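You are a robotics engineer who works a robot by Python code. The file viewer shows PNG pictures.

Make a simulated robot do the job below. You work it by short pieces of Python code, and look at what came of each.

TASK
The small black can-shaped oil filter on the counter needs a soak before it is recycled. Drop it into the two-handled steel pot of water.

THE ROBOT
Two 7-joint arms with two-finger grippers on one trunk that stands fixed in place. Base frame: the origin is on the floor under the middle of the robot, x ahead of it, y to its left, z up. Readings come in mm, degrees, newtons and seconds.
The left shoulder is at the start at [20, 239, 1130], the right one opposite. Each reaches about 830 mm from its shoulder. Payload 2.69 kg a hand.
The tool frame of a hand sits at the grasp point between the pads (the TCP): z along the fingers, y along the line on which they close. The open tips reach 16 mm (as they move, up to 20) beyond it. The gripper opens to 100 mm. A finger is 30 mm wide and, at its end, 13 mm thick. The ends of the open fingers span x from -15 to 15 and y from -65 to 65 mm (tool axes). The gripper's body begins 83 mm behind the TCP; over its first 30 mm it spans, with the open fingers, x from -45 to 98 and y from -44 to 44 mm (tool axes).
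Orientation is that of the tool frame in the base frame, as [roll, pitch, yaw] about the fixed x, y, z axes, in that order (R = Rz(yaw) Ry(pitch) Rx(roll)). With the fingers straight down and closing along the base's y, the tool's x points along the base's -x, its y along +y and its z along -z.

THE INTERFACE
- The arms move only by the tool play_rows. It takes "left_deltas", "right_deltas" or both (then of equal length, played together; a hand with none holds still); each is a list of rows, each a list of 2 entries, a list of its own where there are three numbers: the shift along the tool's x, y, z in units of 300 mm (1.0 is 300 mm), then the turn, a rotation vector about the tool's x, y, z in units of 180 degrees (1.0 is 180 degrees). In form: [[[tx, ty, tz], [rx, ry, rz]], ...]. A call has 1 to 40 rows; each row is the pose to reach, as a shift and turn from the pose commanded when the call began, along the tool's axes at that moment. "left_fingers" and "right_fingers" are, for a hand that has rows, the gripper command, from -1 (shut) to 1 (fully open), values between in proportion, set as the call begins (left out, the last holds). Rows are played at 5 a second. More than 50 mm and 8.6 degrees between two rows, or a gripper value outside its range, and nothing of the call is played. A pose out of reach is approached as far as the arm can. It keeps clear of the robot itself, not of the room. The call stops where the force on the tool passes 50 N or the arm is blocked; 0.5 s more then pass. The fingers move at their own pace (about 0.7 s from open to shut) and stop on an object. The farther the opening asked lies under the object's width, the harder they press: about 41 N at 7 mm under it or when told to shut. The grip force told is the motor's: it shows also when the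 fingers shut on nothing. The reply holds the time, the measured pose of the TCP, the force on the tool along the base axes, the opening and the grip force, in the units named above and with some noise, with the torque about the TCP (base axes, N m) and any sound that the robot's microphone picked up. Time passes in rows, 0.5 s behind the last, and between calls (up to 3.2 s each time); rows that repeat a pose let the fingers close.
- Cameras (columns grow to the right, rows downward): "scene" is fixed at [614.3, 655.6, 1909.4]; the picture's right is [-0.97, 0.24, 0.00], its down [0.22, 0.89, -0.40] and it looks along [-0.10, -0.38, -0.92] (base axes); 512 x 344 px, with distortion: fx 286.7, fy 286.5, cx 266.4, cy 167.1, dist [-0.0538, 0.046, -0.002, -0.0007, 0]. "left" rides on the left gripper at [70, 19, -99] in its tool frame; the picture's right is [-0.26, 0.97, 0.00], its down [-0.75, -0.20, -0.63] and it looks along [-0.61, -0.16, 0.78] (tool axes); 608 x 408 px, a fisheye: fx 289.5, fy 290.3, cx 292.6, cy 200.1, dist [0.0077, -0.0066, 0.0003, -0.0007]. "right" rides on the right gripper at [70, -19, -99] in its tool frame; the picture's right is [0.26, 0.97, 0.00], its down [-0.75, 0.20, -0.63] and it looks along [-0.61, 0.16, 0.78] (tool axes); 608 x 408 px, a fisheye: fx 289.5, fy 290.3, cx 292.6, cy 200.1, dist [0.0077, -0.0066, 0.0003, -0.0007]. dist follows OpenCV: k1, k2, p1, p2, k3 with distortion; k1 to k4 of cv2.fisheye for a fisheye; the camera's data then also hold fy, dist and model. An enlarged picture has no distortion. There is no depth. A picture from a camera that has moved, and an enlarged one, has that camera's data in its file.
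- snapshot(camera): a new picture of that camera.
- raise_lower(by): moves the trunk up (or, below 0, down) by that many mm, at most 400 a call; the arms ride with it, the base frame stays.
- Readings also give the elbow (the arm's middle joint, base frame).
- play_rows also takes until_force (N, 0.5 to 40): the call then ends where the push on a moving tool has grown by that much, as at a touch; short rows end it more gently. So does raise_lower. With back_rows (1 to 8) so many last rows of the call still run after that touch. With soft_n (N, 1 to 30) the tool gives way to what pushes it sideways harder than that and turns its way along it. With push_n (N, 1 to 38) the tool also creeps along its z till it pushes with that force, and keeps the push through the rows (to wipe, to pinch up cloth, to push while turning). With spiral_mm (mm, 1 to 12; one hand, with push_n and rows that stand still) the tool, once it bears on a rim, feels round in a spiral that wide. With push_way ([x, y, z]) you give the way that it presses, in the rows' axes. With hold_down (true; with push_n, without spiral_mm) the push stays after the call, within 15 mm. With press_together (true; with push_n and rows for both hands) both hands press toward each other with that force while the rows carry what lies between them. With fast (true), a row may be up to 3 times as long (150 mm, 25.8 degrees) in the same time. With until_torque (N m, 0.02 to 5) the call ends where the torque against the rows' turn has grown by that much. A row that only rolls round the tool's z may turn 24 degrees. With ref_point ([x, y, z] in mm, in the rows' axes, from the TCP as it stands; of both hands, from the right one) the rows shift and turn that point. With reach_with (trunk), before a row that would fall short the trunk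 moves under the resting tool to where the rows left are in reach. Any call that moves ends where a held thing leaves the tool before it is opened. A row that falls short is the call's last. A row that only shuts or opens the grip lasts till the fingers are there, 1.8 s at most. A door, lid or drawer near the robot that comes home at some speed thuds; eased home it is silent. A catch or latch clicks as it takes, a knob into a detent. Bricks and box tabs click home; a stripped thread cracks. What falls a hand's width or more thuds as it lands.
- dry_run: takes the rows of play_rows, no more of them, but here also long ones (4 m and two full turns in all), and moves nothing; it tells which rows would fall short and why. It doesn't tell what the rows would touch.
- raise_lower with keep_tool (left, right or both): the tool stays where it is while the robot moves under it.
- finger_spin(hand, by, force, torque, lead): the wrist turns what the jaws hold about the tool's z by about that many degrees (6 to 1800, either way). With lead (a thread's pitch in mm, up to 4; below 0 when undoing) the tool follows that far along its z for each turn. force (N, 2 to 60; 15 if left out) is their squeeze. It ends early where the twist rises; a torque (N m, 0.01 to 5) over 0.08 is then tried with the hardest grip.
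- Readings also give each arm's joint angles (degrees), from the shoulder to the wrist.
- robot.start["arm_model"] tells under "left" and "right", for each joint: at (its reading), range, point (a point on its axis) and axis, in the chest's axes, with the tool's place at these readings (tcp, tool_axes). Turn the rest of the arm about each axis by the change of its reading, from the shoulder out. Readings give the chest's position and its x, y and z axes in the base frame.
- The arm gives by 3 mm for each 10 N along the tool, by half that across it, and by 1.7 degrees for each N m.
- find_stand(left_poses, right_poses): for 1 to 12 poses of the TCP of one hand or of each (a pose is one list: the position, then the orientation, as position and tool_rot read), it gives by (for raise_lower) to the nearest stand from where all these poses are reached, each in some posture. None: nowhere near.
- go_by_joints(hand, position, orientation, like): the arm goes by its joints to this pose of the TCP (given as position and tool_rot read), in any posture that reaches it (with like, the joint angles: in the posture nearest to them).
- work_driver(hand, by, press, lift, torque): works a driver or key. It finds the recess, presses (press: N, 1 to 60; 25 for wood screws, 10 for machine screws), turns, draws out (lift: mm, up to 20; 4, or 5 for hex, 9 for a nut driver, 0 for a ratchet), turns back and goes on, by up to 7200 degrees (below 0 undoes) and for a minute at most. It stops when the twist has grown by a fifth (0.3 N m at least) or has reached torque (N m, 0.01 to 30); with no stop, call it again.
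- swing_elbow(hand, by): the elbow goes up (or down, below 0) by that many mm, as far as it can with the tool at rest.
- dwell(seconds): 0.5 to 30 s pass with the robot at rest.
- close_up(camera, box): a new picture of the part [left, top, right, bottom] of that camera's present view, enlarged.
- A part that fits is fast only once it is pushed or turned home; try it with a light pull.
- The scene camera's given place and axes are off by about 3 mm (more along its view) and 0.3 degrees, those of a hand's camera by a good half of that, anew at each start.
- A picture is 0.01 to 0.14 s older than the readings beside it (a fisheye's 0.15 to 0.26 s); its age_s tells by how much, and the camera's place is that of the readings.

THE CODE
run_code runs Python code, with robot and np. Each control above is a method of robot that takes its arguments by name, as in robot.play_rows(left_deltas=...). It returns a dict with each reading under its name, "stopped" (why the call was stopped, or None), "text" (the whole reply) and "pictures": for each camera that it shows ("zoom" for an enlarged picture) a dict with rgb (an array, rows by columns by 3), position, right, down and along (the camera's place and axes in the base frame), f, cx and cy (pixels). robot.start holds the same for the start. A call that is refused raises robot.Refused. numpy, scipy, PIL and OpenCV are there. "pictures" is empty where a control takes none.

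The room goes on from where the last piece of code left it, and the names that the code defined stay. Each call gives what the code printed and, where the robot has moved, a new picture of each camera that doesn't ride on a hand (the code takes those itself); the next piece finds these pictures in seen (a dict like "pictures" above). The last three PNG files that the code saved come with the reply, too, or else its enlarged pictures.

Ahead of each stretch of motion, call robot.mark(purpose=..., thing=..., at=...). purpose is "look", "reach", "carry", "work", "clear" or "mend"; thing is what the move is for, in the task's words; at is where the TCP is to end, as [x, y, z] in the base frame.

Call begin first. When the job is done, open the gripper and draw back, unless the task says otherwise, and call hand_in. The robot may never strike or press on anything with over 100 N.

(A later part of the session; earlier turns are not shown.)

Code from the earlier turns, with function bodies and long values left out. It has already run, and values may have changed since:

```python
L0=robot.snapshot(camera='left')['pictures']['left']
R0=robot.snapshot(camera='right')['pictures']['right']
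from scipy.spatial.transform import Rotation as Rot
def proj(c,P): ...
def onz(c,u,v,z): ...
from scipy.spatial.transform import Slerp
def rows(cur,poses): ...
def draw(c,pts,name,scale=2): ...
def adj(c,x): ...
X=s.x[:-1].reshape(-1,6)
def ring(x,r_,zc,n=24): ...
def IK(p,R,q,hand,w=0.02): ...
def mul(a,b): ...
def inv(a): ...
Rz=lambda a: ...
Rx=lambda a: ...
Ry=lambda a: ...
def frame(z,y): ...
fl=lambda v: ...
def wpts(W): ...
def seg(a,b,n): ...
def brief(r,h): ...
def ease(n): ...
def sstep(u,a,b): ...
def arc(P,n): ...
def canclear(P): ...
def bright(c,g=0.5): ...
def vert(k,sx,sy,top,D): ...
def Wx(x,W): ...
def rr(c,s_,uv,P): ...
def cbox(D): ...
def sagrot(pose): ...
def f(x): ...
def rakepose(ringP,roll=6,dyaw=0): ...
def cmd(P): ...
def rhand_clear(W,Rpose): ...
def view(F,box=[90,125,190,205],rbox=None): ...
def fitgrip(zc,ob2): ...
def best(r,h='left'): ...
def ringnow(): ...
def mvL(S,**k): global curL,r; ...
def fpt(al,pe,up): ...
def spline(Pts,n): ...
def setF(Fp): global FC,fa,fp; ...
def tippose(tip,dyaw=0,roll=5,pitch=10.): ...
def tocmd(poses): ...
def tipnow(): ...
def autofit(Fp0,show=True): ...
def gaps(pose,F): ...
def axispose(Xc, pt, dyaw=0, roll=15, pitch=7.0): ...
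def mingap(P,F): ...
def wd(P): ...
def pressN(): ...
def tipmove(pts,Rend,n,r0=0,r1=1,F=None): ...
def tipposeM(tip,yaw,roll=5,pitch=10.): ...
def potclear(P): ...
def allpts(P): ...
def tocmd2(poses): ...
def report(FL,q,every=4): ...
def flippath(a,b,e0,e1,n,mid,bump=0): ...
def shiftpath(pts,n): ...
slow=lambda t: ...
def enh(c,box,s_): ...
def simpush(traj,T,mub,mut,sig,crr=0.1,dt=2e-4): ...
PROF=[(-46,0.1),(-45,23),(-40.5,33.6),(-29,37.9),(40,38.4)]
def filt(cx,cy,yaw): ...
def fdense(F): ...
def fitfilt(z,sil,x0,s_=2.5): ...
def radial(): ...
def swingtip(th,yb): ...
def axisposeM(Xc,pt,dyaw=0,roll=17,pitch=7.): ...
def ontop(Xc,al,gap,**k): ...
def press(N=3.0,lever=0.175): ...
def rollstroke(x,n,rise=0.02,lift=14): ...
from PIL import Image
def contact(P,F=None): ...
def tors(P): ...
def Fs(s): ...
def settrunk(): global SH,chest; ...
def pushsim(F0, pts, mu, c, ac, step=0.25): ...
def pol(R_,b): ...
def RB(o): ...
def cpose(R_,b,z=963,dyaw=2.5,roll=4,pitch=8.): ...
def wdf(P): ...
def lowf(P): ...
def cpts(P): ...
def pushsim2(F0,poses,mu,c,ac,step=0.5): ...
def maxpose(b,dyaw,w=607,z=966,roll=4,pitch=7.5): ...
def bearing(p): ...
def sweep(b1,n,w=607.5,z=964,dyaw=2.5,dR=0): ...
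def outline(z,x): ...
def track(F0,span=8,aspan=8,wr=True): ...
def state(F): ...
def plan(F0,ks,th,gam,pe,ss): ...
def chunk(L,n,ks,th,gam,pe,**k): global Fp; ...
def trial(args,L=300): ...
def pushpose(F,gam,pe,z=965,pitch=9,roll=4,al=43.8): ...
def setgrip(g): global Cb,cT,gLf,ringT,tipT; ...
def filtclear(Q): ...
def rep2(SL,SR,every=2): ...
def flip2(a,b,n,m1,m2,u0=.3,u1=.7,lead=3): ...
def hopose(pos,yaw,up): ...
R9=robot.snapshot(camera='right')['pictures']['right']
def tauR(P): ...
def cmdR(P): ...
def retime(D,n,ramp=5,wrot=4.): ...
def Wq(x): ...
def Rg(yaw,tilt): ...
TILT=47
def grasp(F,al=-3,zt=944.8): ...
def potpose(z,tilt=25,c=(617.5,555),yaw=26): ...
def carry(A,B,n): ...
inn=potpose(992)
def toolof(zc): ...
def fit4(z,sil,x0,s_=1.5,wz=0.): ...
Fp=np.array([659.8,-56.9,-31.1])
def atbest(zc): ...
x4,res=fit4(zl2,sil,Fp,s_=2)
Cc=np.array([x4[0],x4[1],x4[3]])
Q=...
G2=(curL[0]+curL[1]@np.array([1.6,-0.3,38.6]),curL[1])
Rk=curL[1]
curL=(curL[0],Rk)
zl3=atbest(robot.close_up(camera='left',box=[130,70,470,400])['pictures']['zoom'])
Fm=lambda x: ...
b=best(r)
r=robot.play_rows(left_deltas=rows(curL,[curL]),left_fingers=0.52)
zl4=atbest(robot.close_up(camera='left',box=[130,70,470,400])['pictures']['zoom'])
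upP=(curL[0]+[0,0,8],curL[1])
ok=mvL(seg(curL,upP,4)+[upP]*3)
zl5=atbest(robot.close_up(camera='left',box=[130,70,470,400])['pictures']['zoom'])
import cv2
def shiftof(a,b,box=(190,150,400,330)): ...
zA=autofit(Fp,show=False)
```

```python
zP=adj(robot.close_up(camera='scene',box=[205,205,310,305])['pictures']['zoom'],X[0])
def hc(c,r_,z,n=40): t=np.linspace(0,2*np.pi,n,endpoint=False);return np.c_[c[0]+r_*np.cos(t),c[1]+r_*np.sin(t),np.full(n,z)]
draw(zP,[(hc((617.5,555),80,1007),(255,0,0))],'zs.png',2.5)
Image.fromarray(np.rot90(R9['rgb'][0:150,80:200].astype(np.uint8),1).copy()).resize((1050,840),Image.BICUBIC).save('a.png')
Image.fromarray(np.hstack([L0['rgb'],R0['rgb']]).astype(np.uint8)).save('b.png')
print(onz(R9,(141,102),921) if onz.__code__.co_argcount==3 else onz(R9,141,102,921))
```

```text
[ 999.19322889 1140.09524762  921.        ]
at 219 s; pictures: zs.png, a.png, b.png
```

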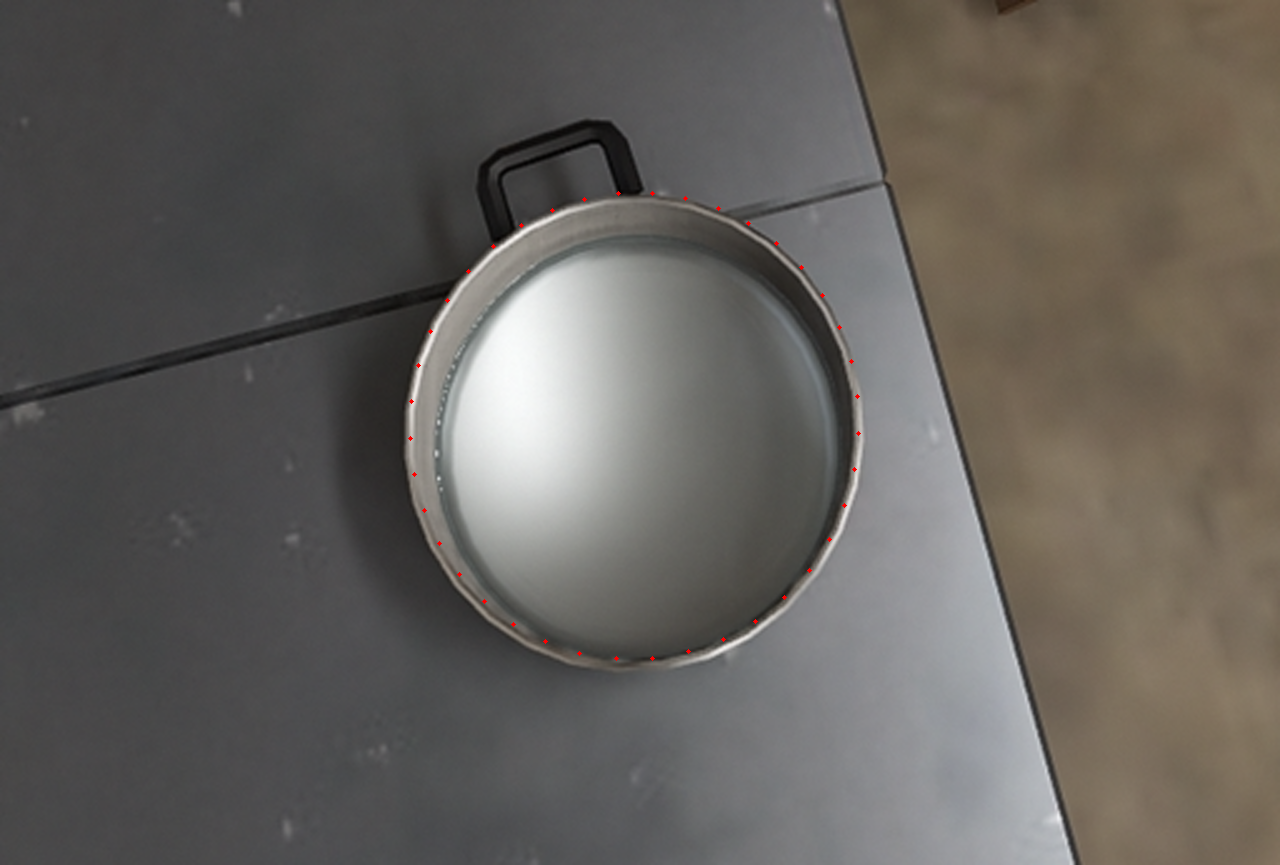

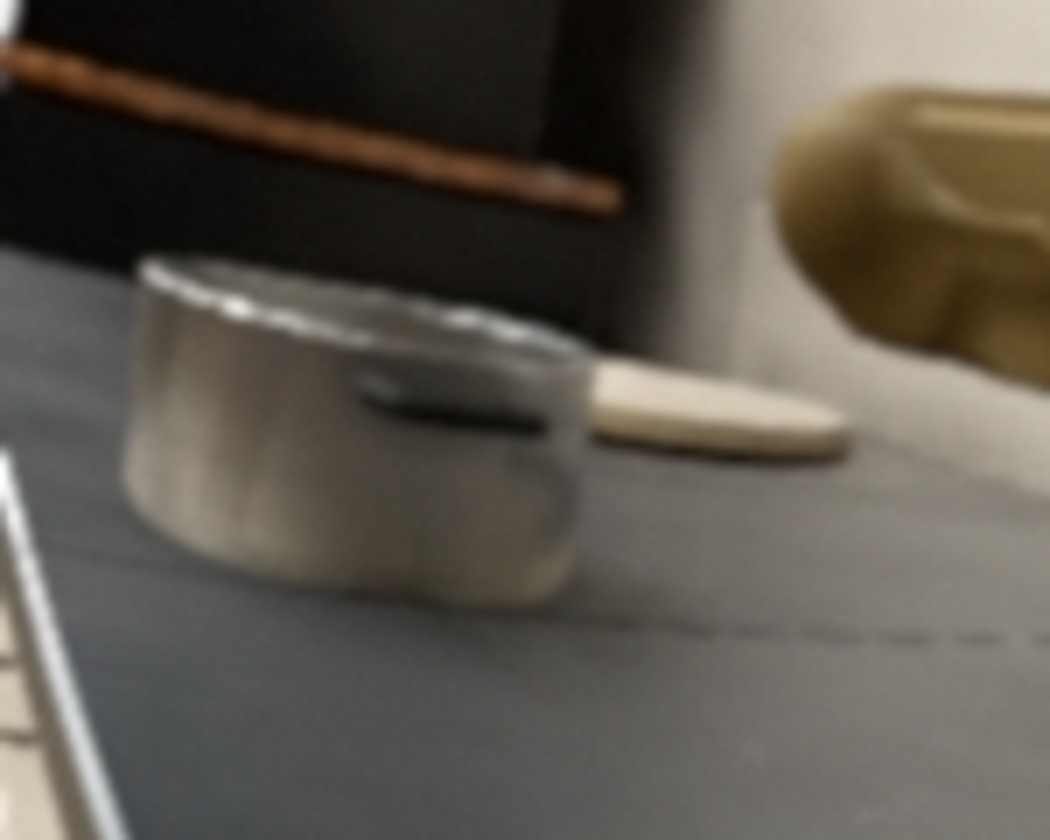

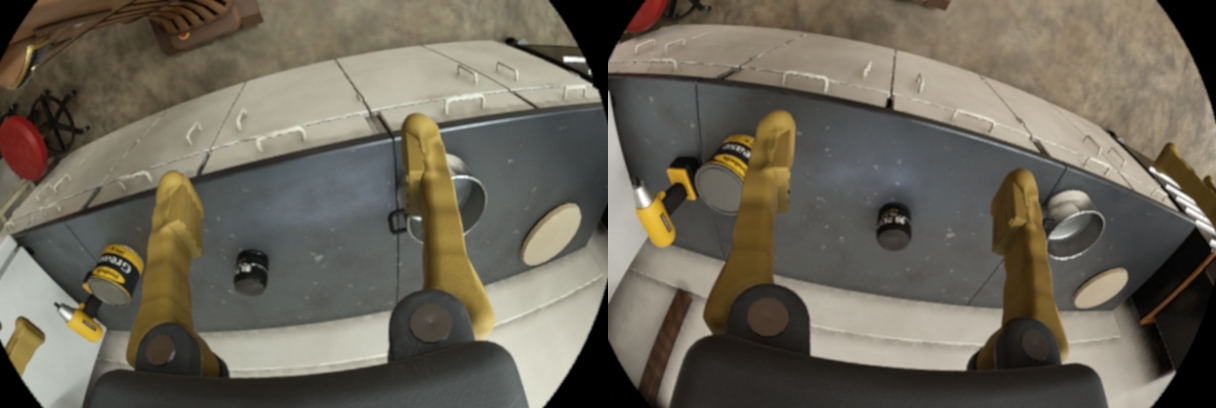

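```python
b=best(r);gF=inv((np.array([3.0,0,-18.]),Rg(0,TILT).T))   # tool in the filter's frame
FM=np.vstack([ring(a_,r_,0,24) for a_,r_ in PROF[1:]]+[ring(43,34,0,24)])
FING=np.array([[x,y,z] for x in (-15,15) for y,z in ((-58,18),(58,18),(-56,-30),(56,-30),(-52,-75),(52,-75))]+[[x,y,z] for x in (-48,) for y in (-22,22) for z in (-83,-130)]+[[x,y,z] for x in (-25,25) for y in (-44,44) for z in (-83,-120)]+[[x,y,z] for x in (55,98) for y in (3,40) for z in (-83,-125)])
def held(P): F_=mul(P,inv(gF));return np.vstack([F_[0]+FM@F_[1].T,P[0]+FING@P[1].T])
over=potpose(1082,tilt=40,c=(618,557),yaw=24)
sl=Slerp([0,1],Rot.from_matrix([b[1],over[1]]))
SC=[(p,sl(u).as_matrix()) for u,p in arc([b[0],np.array([690,180,965.]),np.array([675,290,1110.]),over[0]],26)]
print([(round(P[0][1]),potclear(held(P)),round(held(P)[:,2].min())) for P in SC[::2]],min(canclear(held(P)) for P in SC),max(wd(P) for P in SC))
S=tocmd(SC);d=robot.dry_run(left_deltas=rows(curL,S+tocmd(seg(over,potpose(992,25,(618,557),24),5))))['text'];print(d);assert d.startswith('every')
assert min(potclear(held(P)) for P in SC)>20
robot.mark(purpose='carry',thing='oil filter',at=fl(potpose(992,25,(618,557),24)[0]))
ok=mvL(S);print(r['text'][-120:])
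zl6=atbest(robot.close_up(camera='left',box=[130,70,470,400])['pictures']['zoom']);print(shiftof(zl4,zl6))
Lp=atbest(robot.snapshot(camera='left')['pictures']['left']);draw(bright(Lp,.8),[(hc((618,557),80,1007),(255,0,0)),(hc((618,557),76,948),(0,0,255))],'L.png',2)
zP2=adj(robot.close_up(camera='scene',box=[205,205,310,305])['pictures']['zoom'],X[0]);draw(zP2,[(held(best(r)),(255,0,0))],'zs.png',2.5)
```

```text
[(-61, 408, 930), (-42, 391, 931), (-7, 360, 935), (44, 316, 943), (106, 266, 959), (175, 204, 982), (247, 137, 1008), (321, 71, 1030), (391, 49, 1043), (454, 44, 1048), (505, 39, 1046), (540, 35, 1042), (558, 32, 1039)] 38.32594218921581 550
every row is in reach
left stopped: None [627.0, 563.2, 1065.8] [-179.8, -39.8, 24.1] F [-0.5, 0.4, -3.2] T [0.01, -0.03, 0.01] w 83.7 40.5 q [113.7, 61.7, 67.4, 69.6, 78.0, 57.9, 36.6]

chest position: [20.6, 0.1, 1150.8]
chest axes: [[0.9998, 0.0, -0.0175], [0.0, 1.0, -0.0003], [0.0175, 0.0003, 0.9998]]
(0, 0, 0.96)
at 226 s; pictures: scene, L.png, zs.png
```

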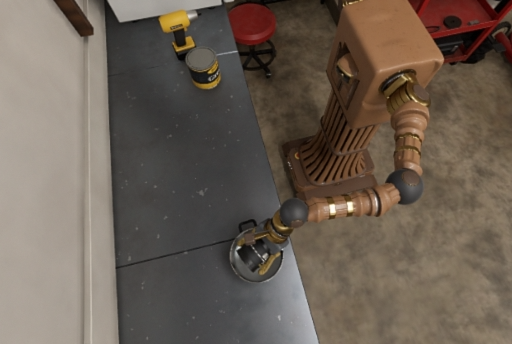

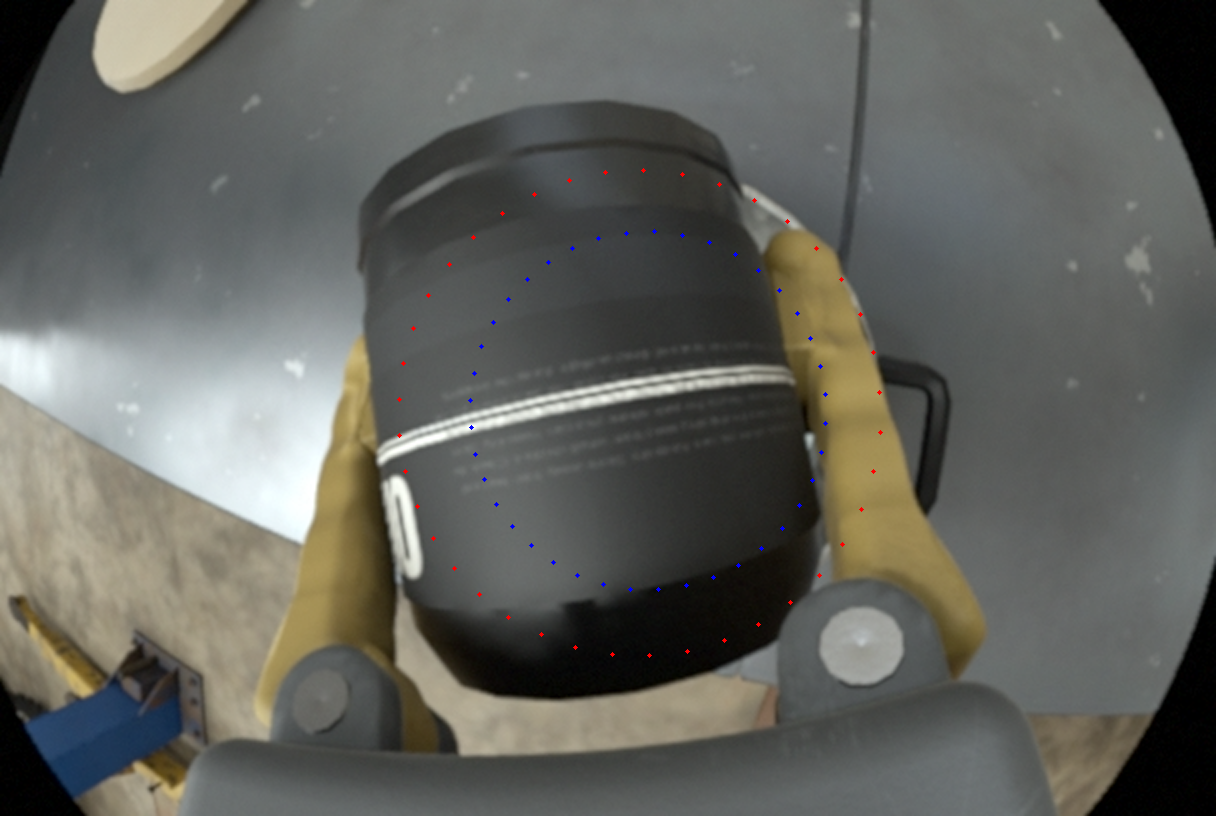

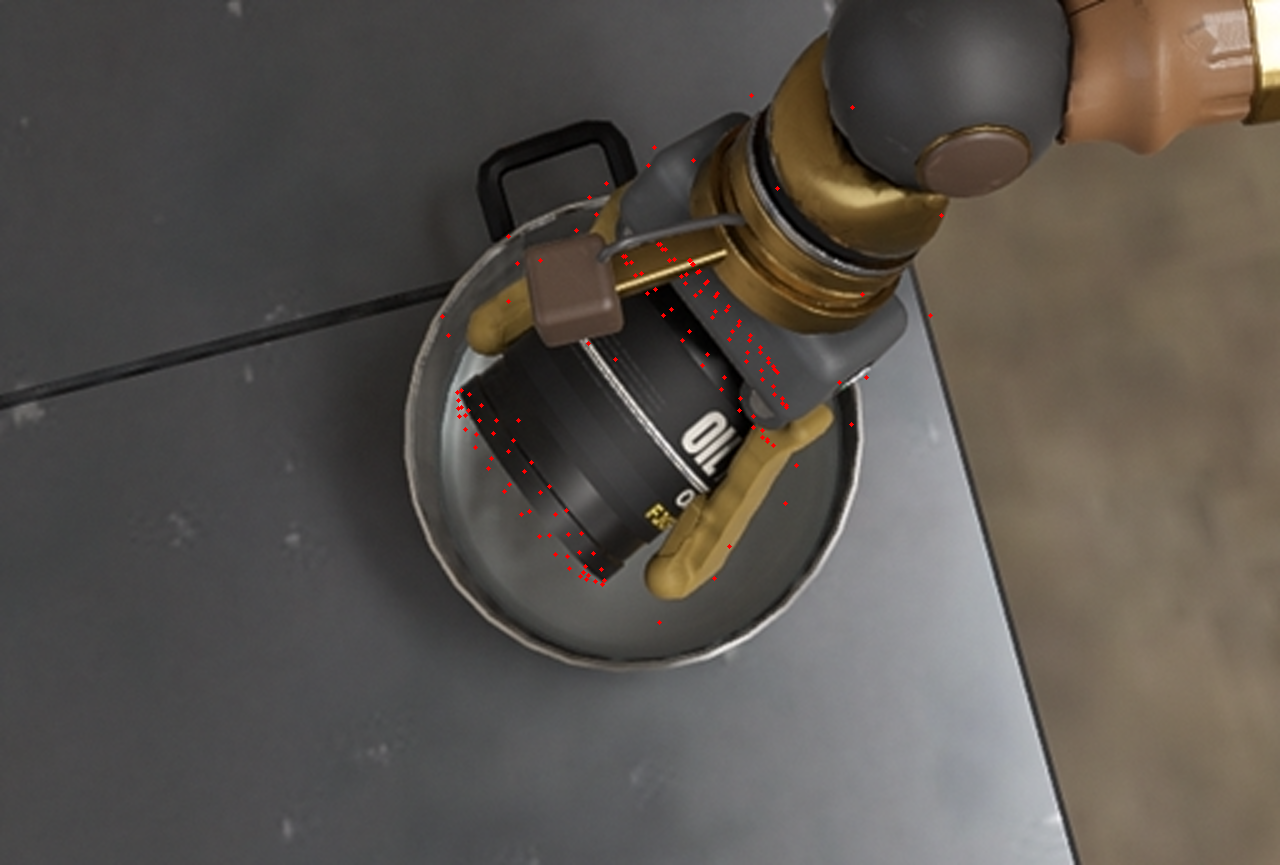

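```python
b=best(r);PC=np.array([618.5,557.])
inn=potpose(992,28,PC-4*Rz(24)[:2,0],24)
sl=Slerp([0,1],Rot.from_matrix([b[1],inn[1]]));c0_=mul(b,inv(gF))[0];c1_=mul(inn,inv(gF))[0];cTl=inv(gF)[0]
SD=[]
for u in ease(12):
    R=sl(sstep(u,0,.8)).as_matrix();c=c0_+(c1_-c0_)*np.array([sstep(u,0,.5),sstep(u,0,.5),u]);SD.append((c-R@cTl,R))
def maxr(P):
    Q=held(P);Q=Q[Q[:,2]<1013];return round(np.linalg.norm(Q[:,:2]-PC,axis=1).max()) if len(Q) else 0
print([maxr(P) for P in SD],[wd(P) for P in SD],held(inn)[:len(FM),2].min(),held(inn)[len(FM):,2].min())
S=tocmd(SD);d=robot.dry_run(left_deltas=rows(curL,S))['text'];print(d);assert d.startswith('every') and max(maxr(P) for P in SD)<69
robot.mark(purpose='carry',thing='oil filter',at=fl(inn[0]))
ok=mvL(S);print(mul(best(r),inv(gF))[0],maxr(best(r)))
zl7=atbest(robot.close_up(camera='left',box=[130,70,470,400])['pictures']['zoom']);print(shiftof(zl4,zl7))
Lp=atbest(robot.snapshot(camera='left')['pictures']['left']);draw(bright(Lp,.8),[(hc(PC,80,1007),(255,0,0))],'L.png',2)
zP2=adj(robot.close_up(camera='scene',box=[205,205,310,305])['pictures']['zoom'],X[0]);draw(zP2,[(hc((617.5,555),80,1007),(255,0,0))],'zs.png',2.5)
```

```text
[0, 0, 0, 0, 58, 63, 63, 63, 63, 63, 63, 63] [543, 543, 543, 545, 550, 556, 562, 565, 565, 565, 565, 565] 942.6693605186999 951.7633985269325
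every row is in reach
left stopped: None [620.1, 554.8, 975.0] [179.7, -28.1, 24.3] F [0.1, -0.6, -2.4] T [0.03, -0.05, 0.03] w 83.7 39.6 q [104.5, 57.6, 66.7, 61.6, 88.2, 58.0, 30.8]
[615.1455081  552.41859488 993.20519724] 65
(0, 0, 0.98)
at 228 s; pictures: scene, L.png, zs.png
```

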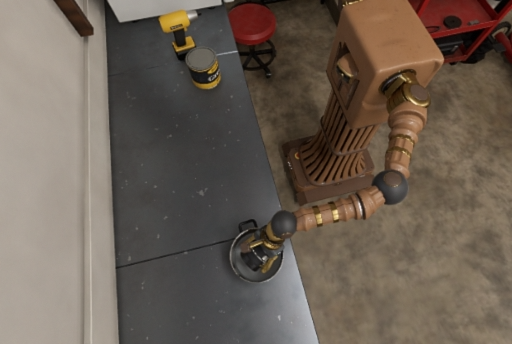

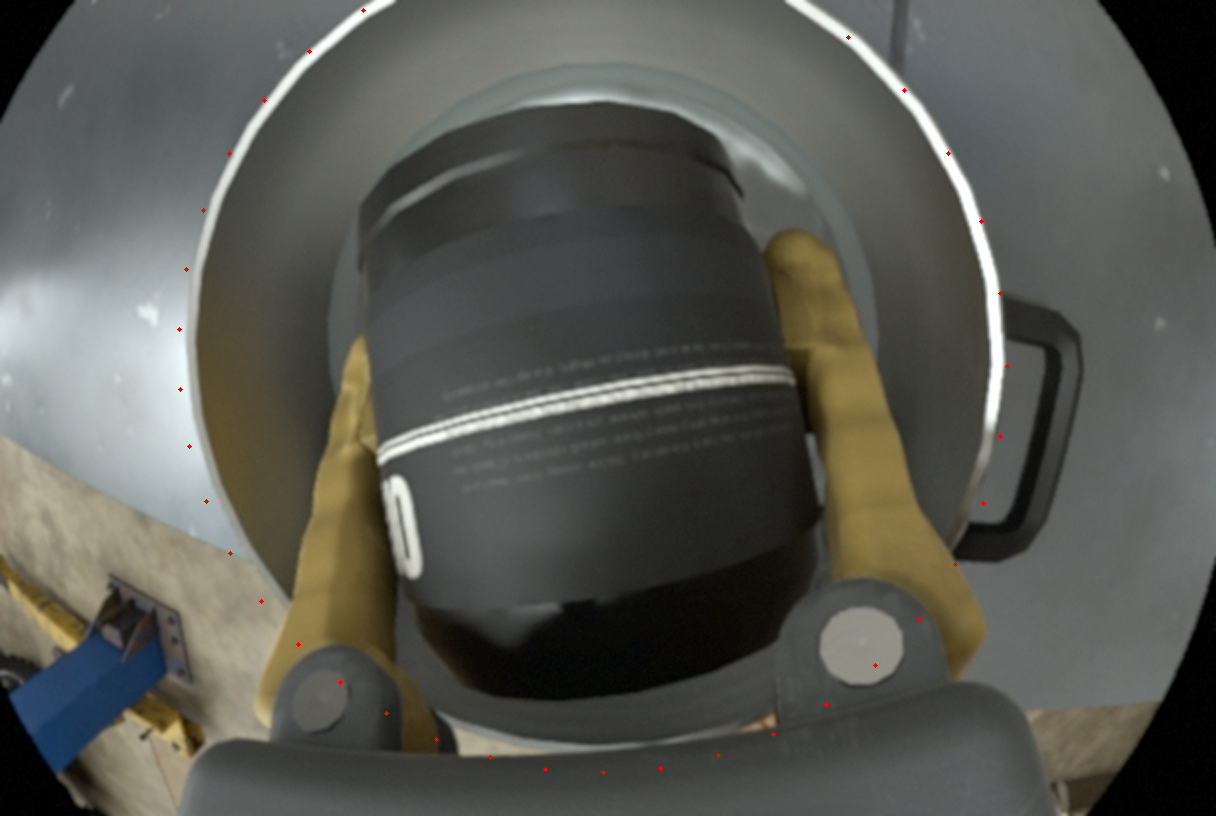

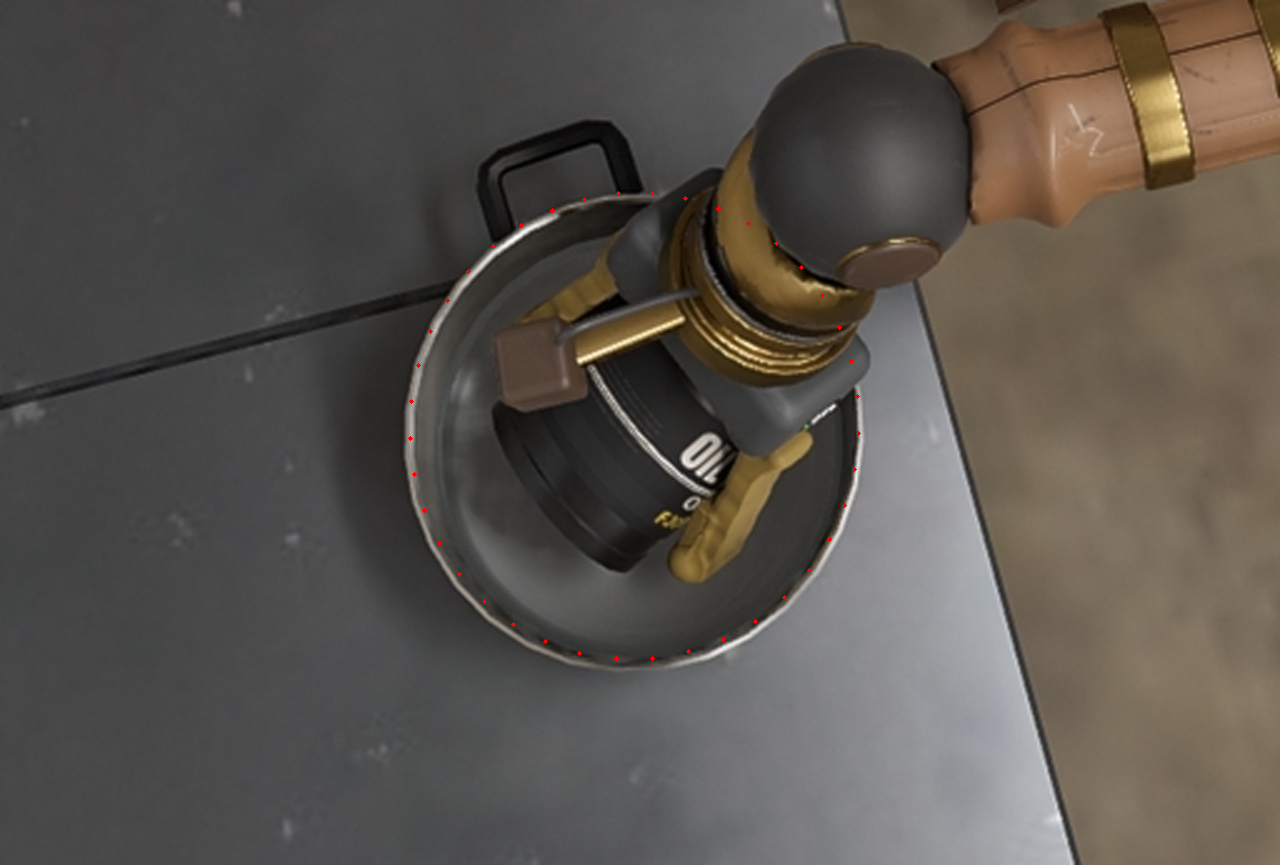

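```python
p0=curL[0];endp=p0+np.array([510,480,1160.])-best(r)[0]
S=[curL]*4+[(p,curL[1]) for u,p in arc([p0,p0+[0,0,110],p0+[-15,-8,165],endp],13)]
offs=best(r)[0]-p0
print([round(np.linalg.norm((Q:=(P[0]+offs+FING*[1,1.08,1]@P[1].T))[Q[:,2]<1013][:,:2]-PC,axis=1).max(initial=0)) for P in S[3:]])
d=robot.dry_run(left_deltas=rows(curL,S))['text'];print(d);assert d.startswith('every')
robot.mark(purpose='clear',thing='oil filter',at=[510,480,1160])
ok=mvL(S,left_fingers=0.92);print(r['text'])
zP3=adj(robot.close_up(camera='scene',box=[205,205,310,305])['pictures']['zoom'],X[0]);draw(zP3,[(hc((617.5,555),80,1007),(255,0,0))],'zs.png',2.5)
Lp=robot.snapshot(camera='left')['pictures']['left'];c=proj(Lp,[[618,557,970]])[0];print(c)
zl8=robot.close_up(camera='left',box=[int(c[0]-110),max(0,int(c[1]-100)),int(c[0]+110),int(c[1]+100)])['pictures']['zoom'];draw(bright(zl8,.8),[],'c.png',1.5)
sN=robot.snapshot(camera='scene')['pictures']['scene']
Image.fromarray(np.hstack([robot.start['pictures']['scene']['rgb'],sN['rgb']]).astype(np.uint8)).resize((1536,516),Image.LANCZOS).save('s.png')
```

```text
[69, 69, 69, 69, 66, 0, 0, 0, 0, 0, 0, 0, 0, 0]
every row is in reach
left stopped: None [510.4, 481.8, 1159.5] [179.7, -28.2, 24.3] F [0.8, 0.2, 0.5] T [0.02, -0.02, 0.02] w 96.4 0.1 q [131.6, 68.8, 71.3, 92.7, 84.8, 88.9, 45.0]
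time: 232.3
left_position: [510.4, 481.8, 1159.5]
left_tool_rot: [179.7, -28.2, 24.3]
left_contact_force: [0.8, 0.2, 0.5]
left_torque: [0.02, -0.02, 0.02]
left_gripper_width: 96.4
left_finger_force: 0.1
left_joint angles: [131.6, 68.8, 71.3, 92.7, 84.8, 88.9, 45.0]
left_elbow: [131.5, 530.7, 1243.5]
right_position: [480.8, -400.7, 1283.0]
right_tool_rot: [179.8, -48.7, 3.2]
right_contact_force: [-0.2, -0.8, -0.1]
right_torque: [0.02, 0.02, -0.01]
right_gripper_width: 99.3
right_finger_force: 0.0
right_joint angles: [172.0, -9.1, -41.6, 104.3, 60.4, -48.6, 108.7]
right_elbow: [86.8, -210.6, 1469.8]
left joints allow a turn about the tool's z of: [210.0, -120.0]
trunk travel left (down, up): [-379.0, 311.0]
chest position: [20.4, -0.1, 1150.7]
chest axes: [[0.9999, 0.0, -0.0172], [0.0, 1.0, 0.0], [0.0172, 0.0, 0.9999]]
[262.4997019  36.5209283]
at 232 s; pictures: scene, zs.png, c.png, s.png
```

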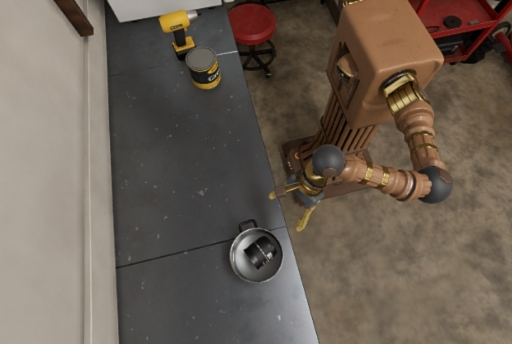

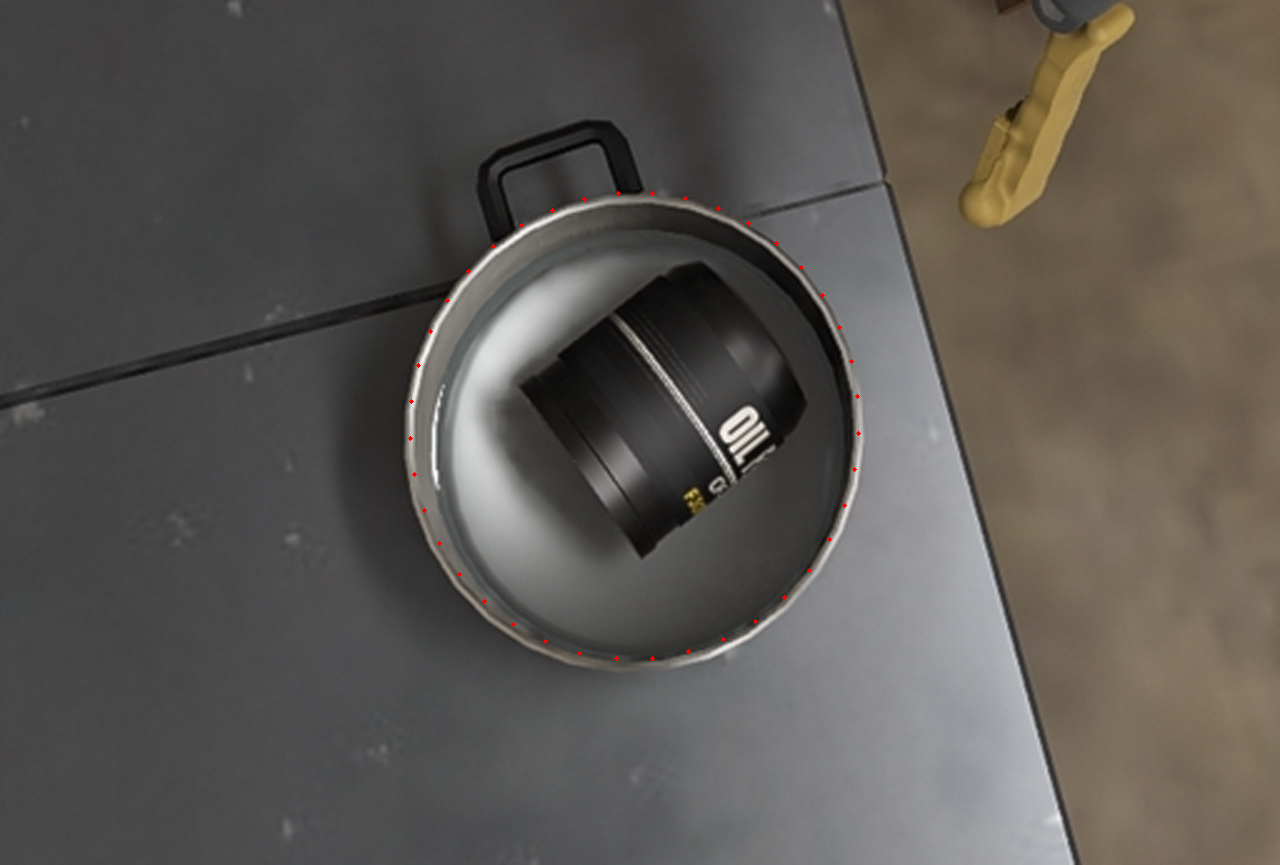

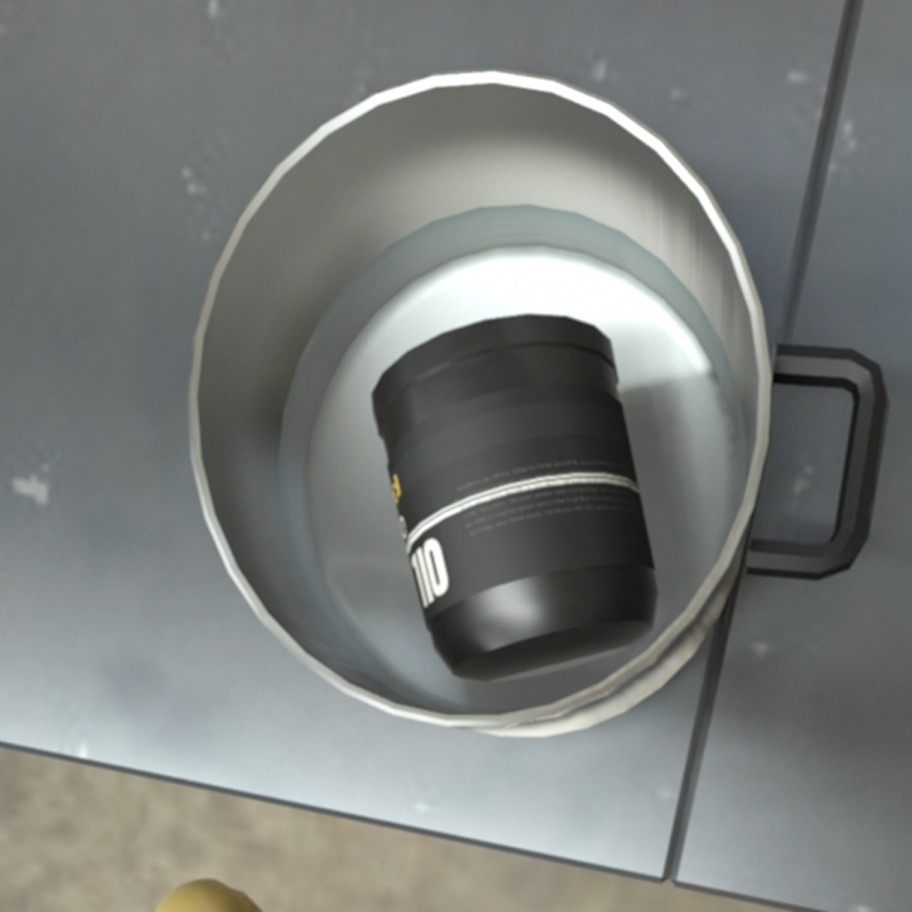

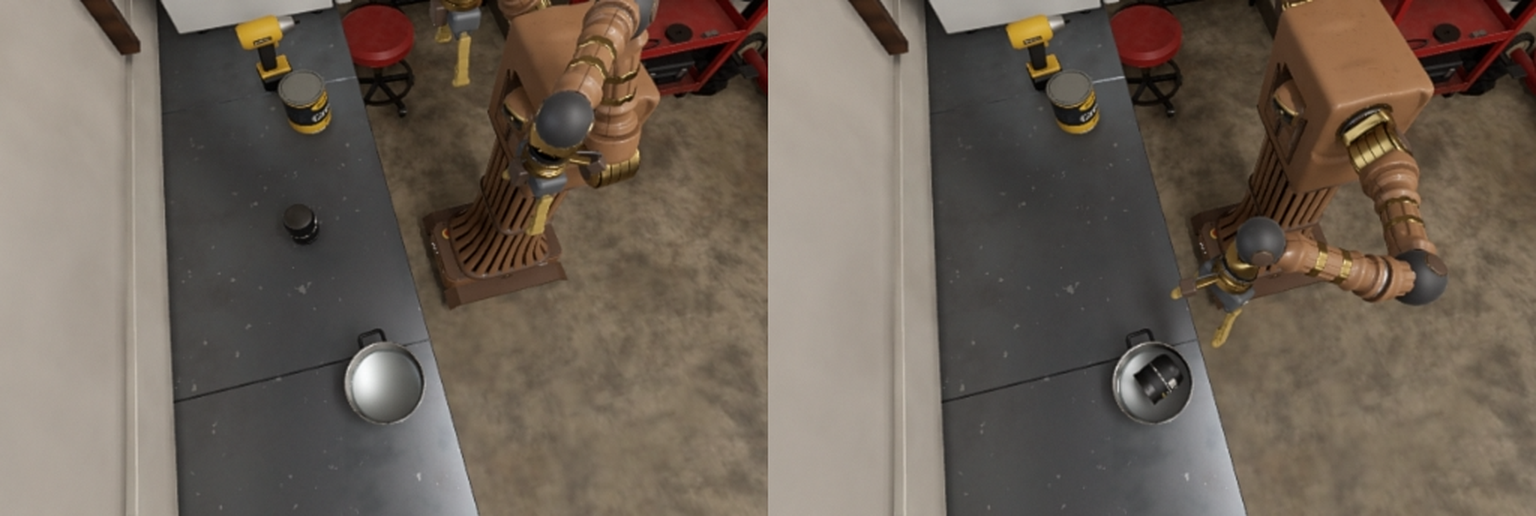

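Request:
hand_in()

```text
Handed in.
```

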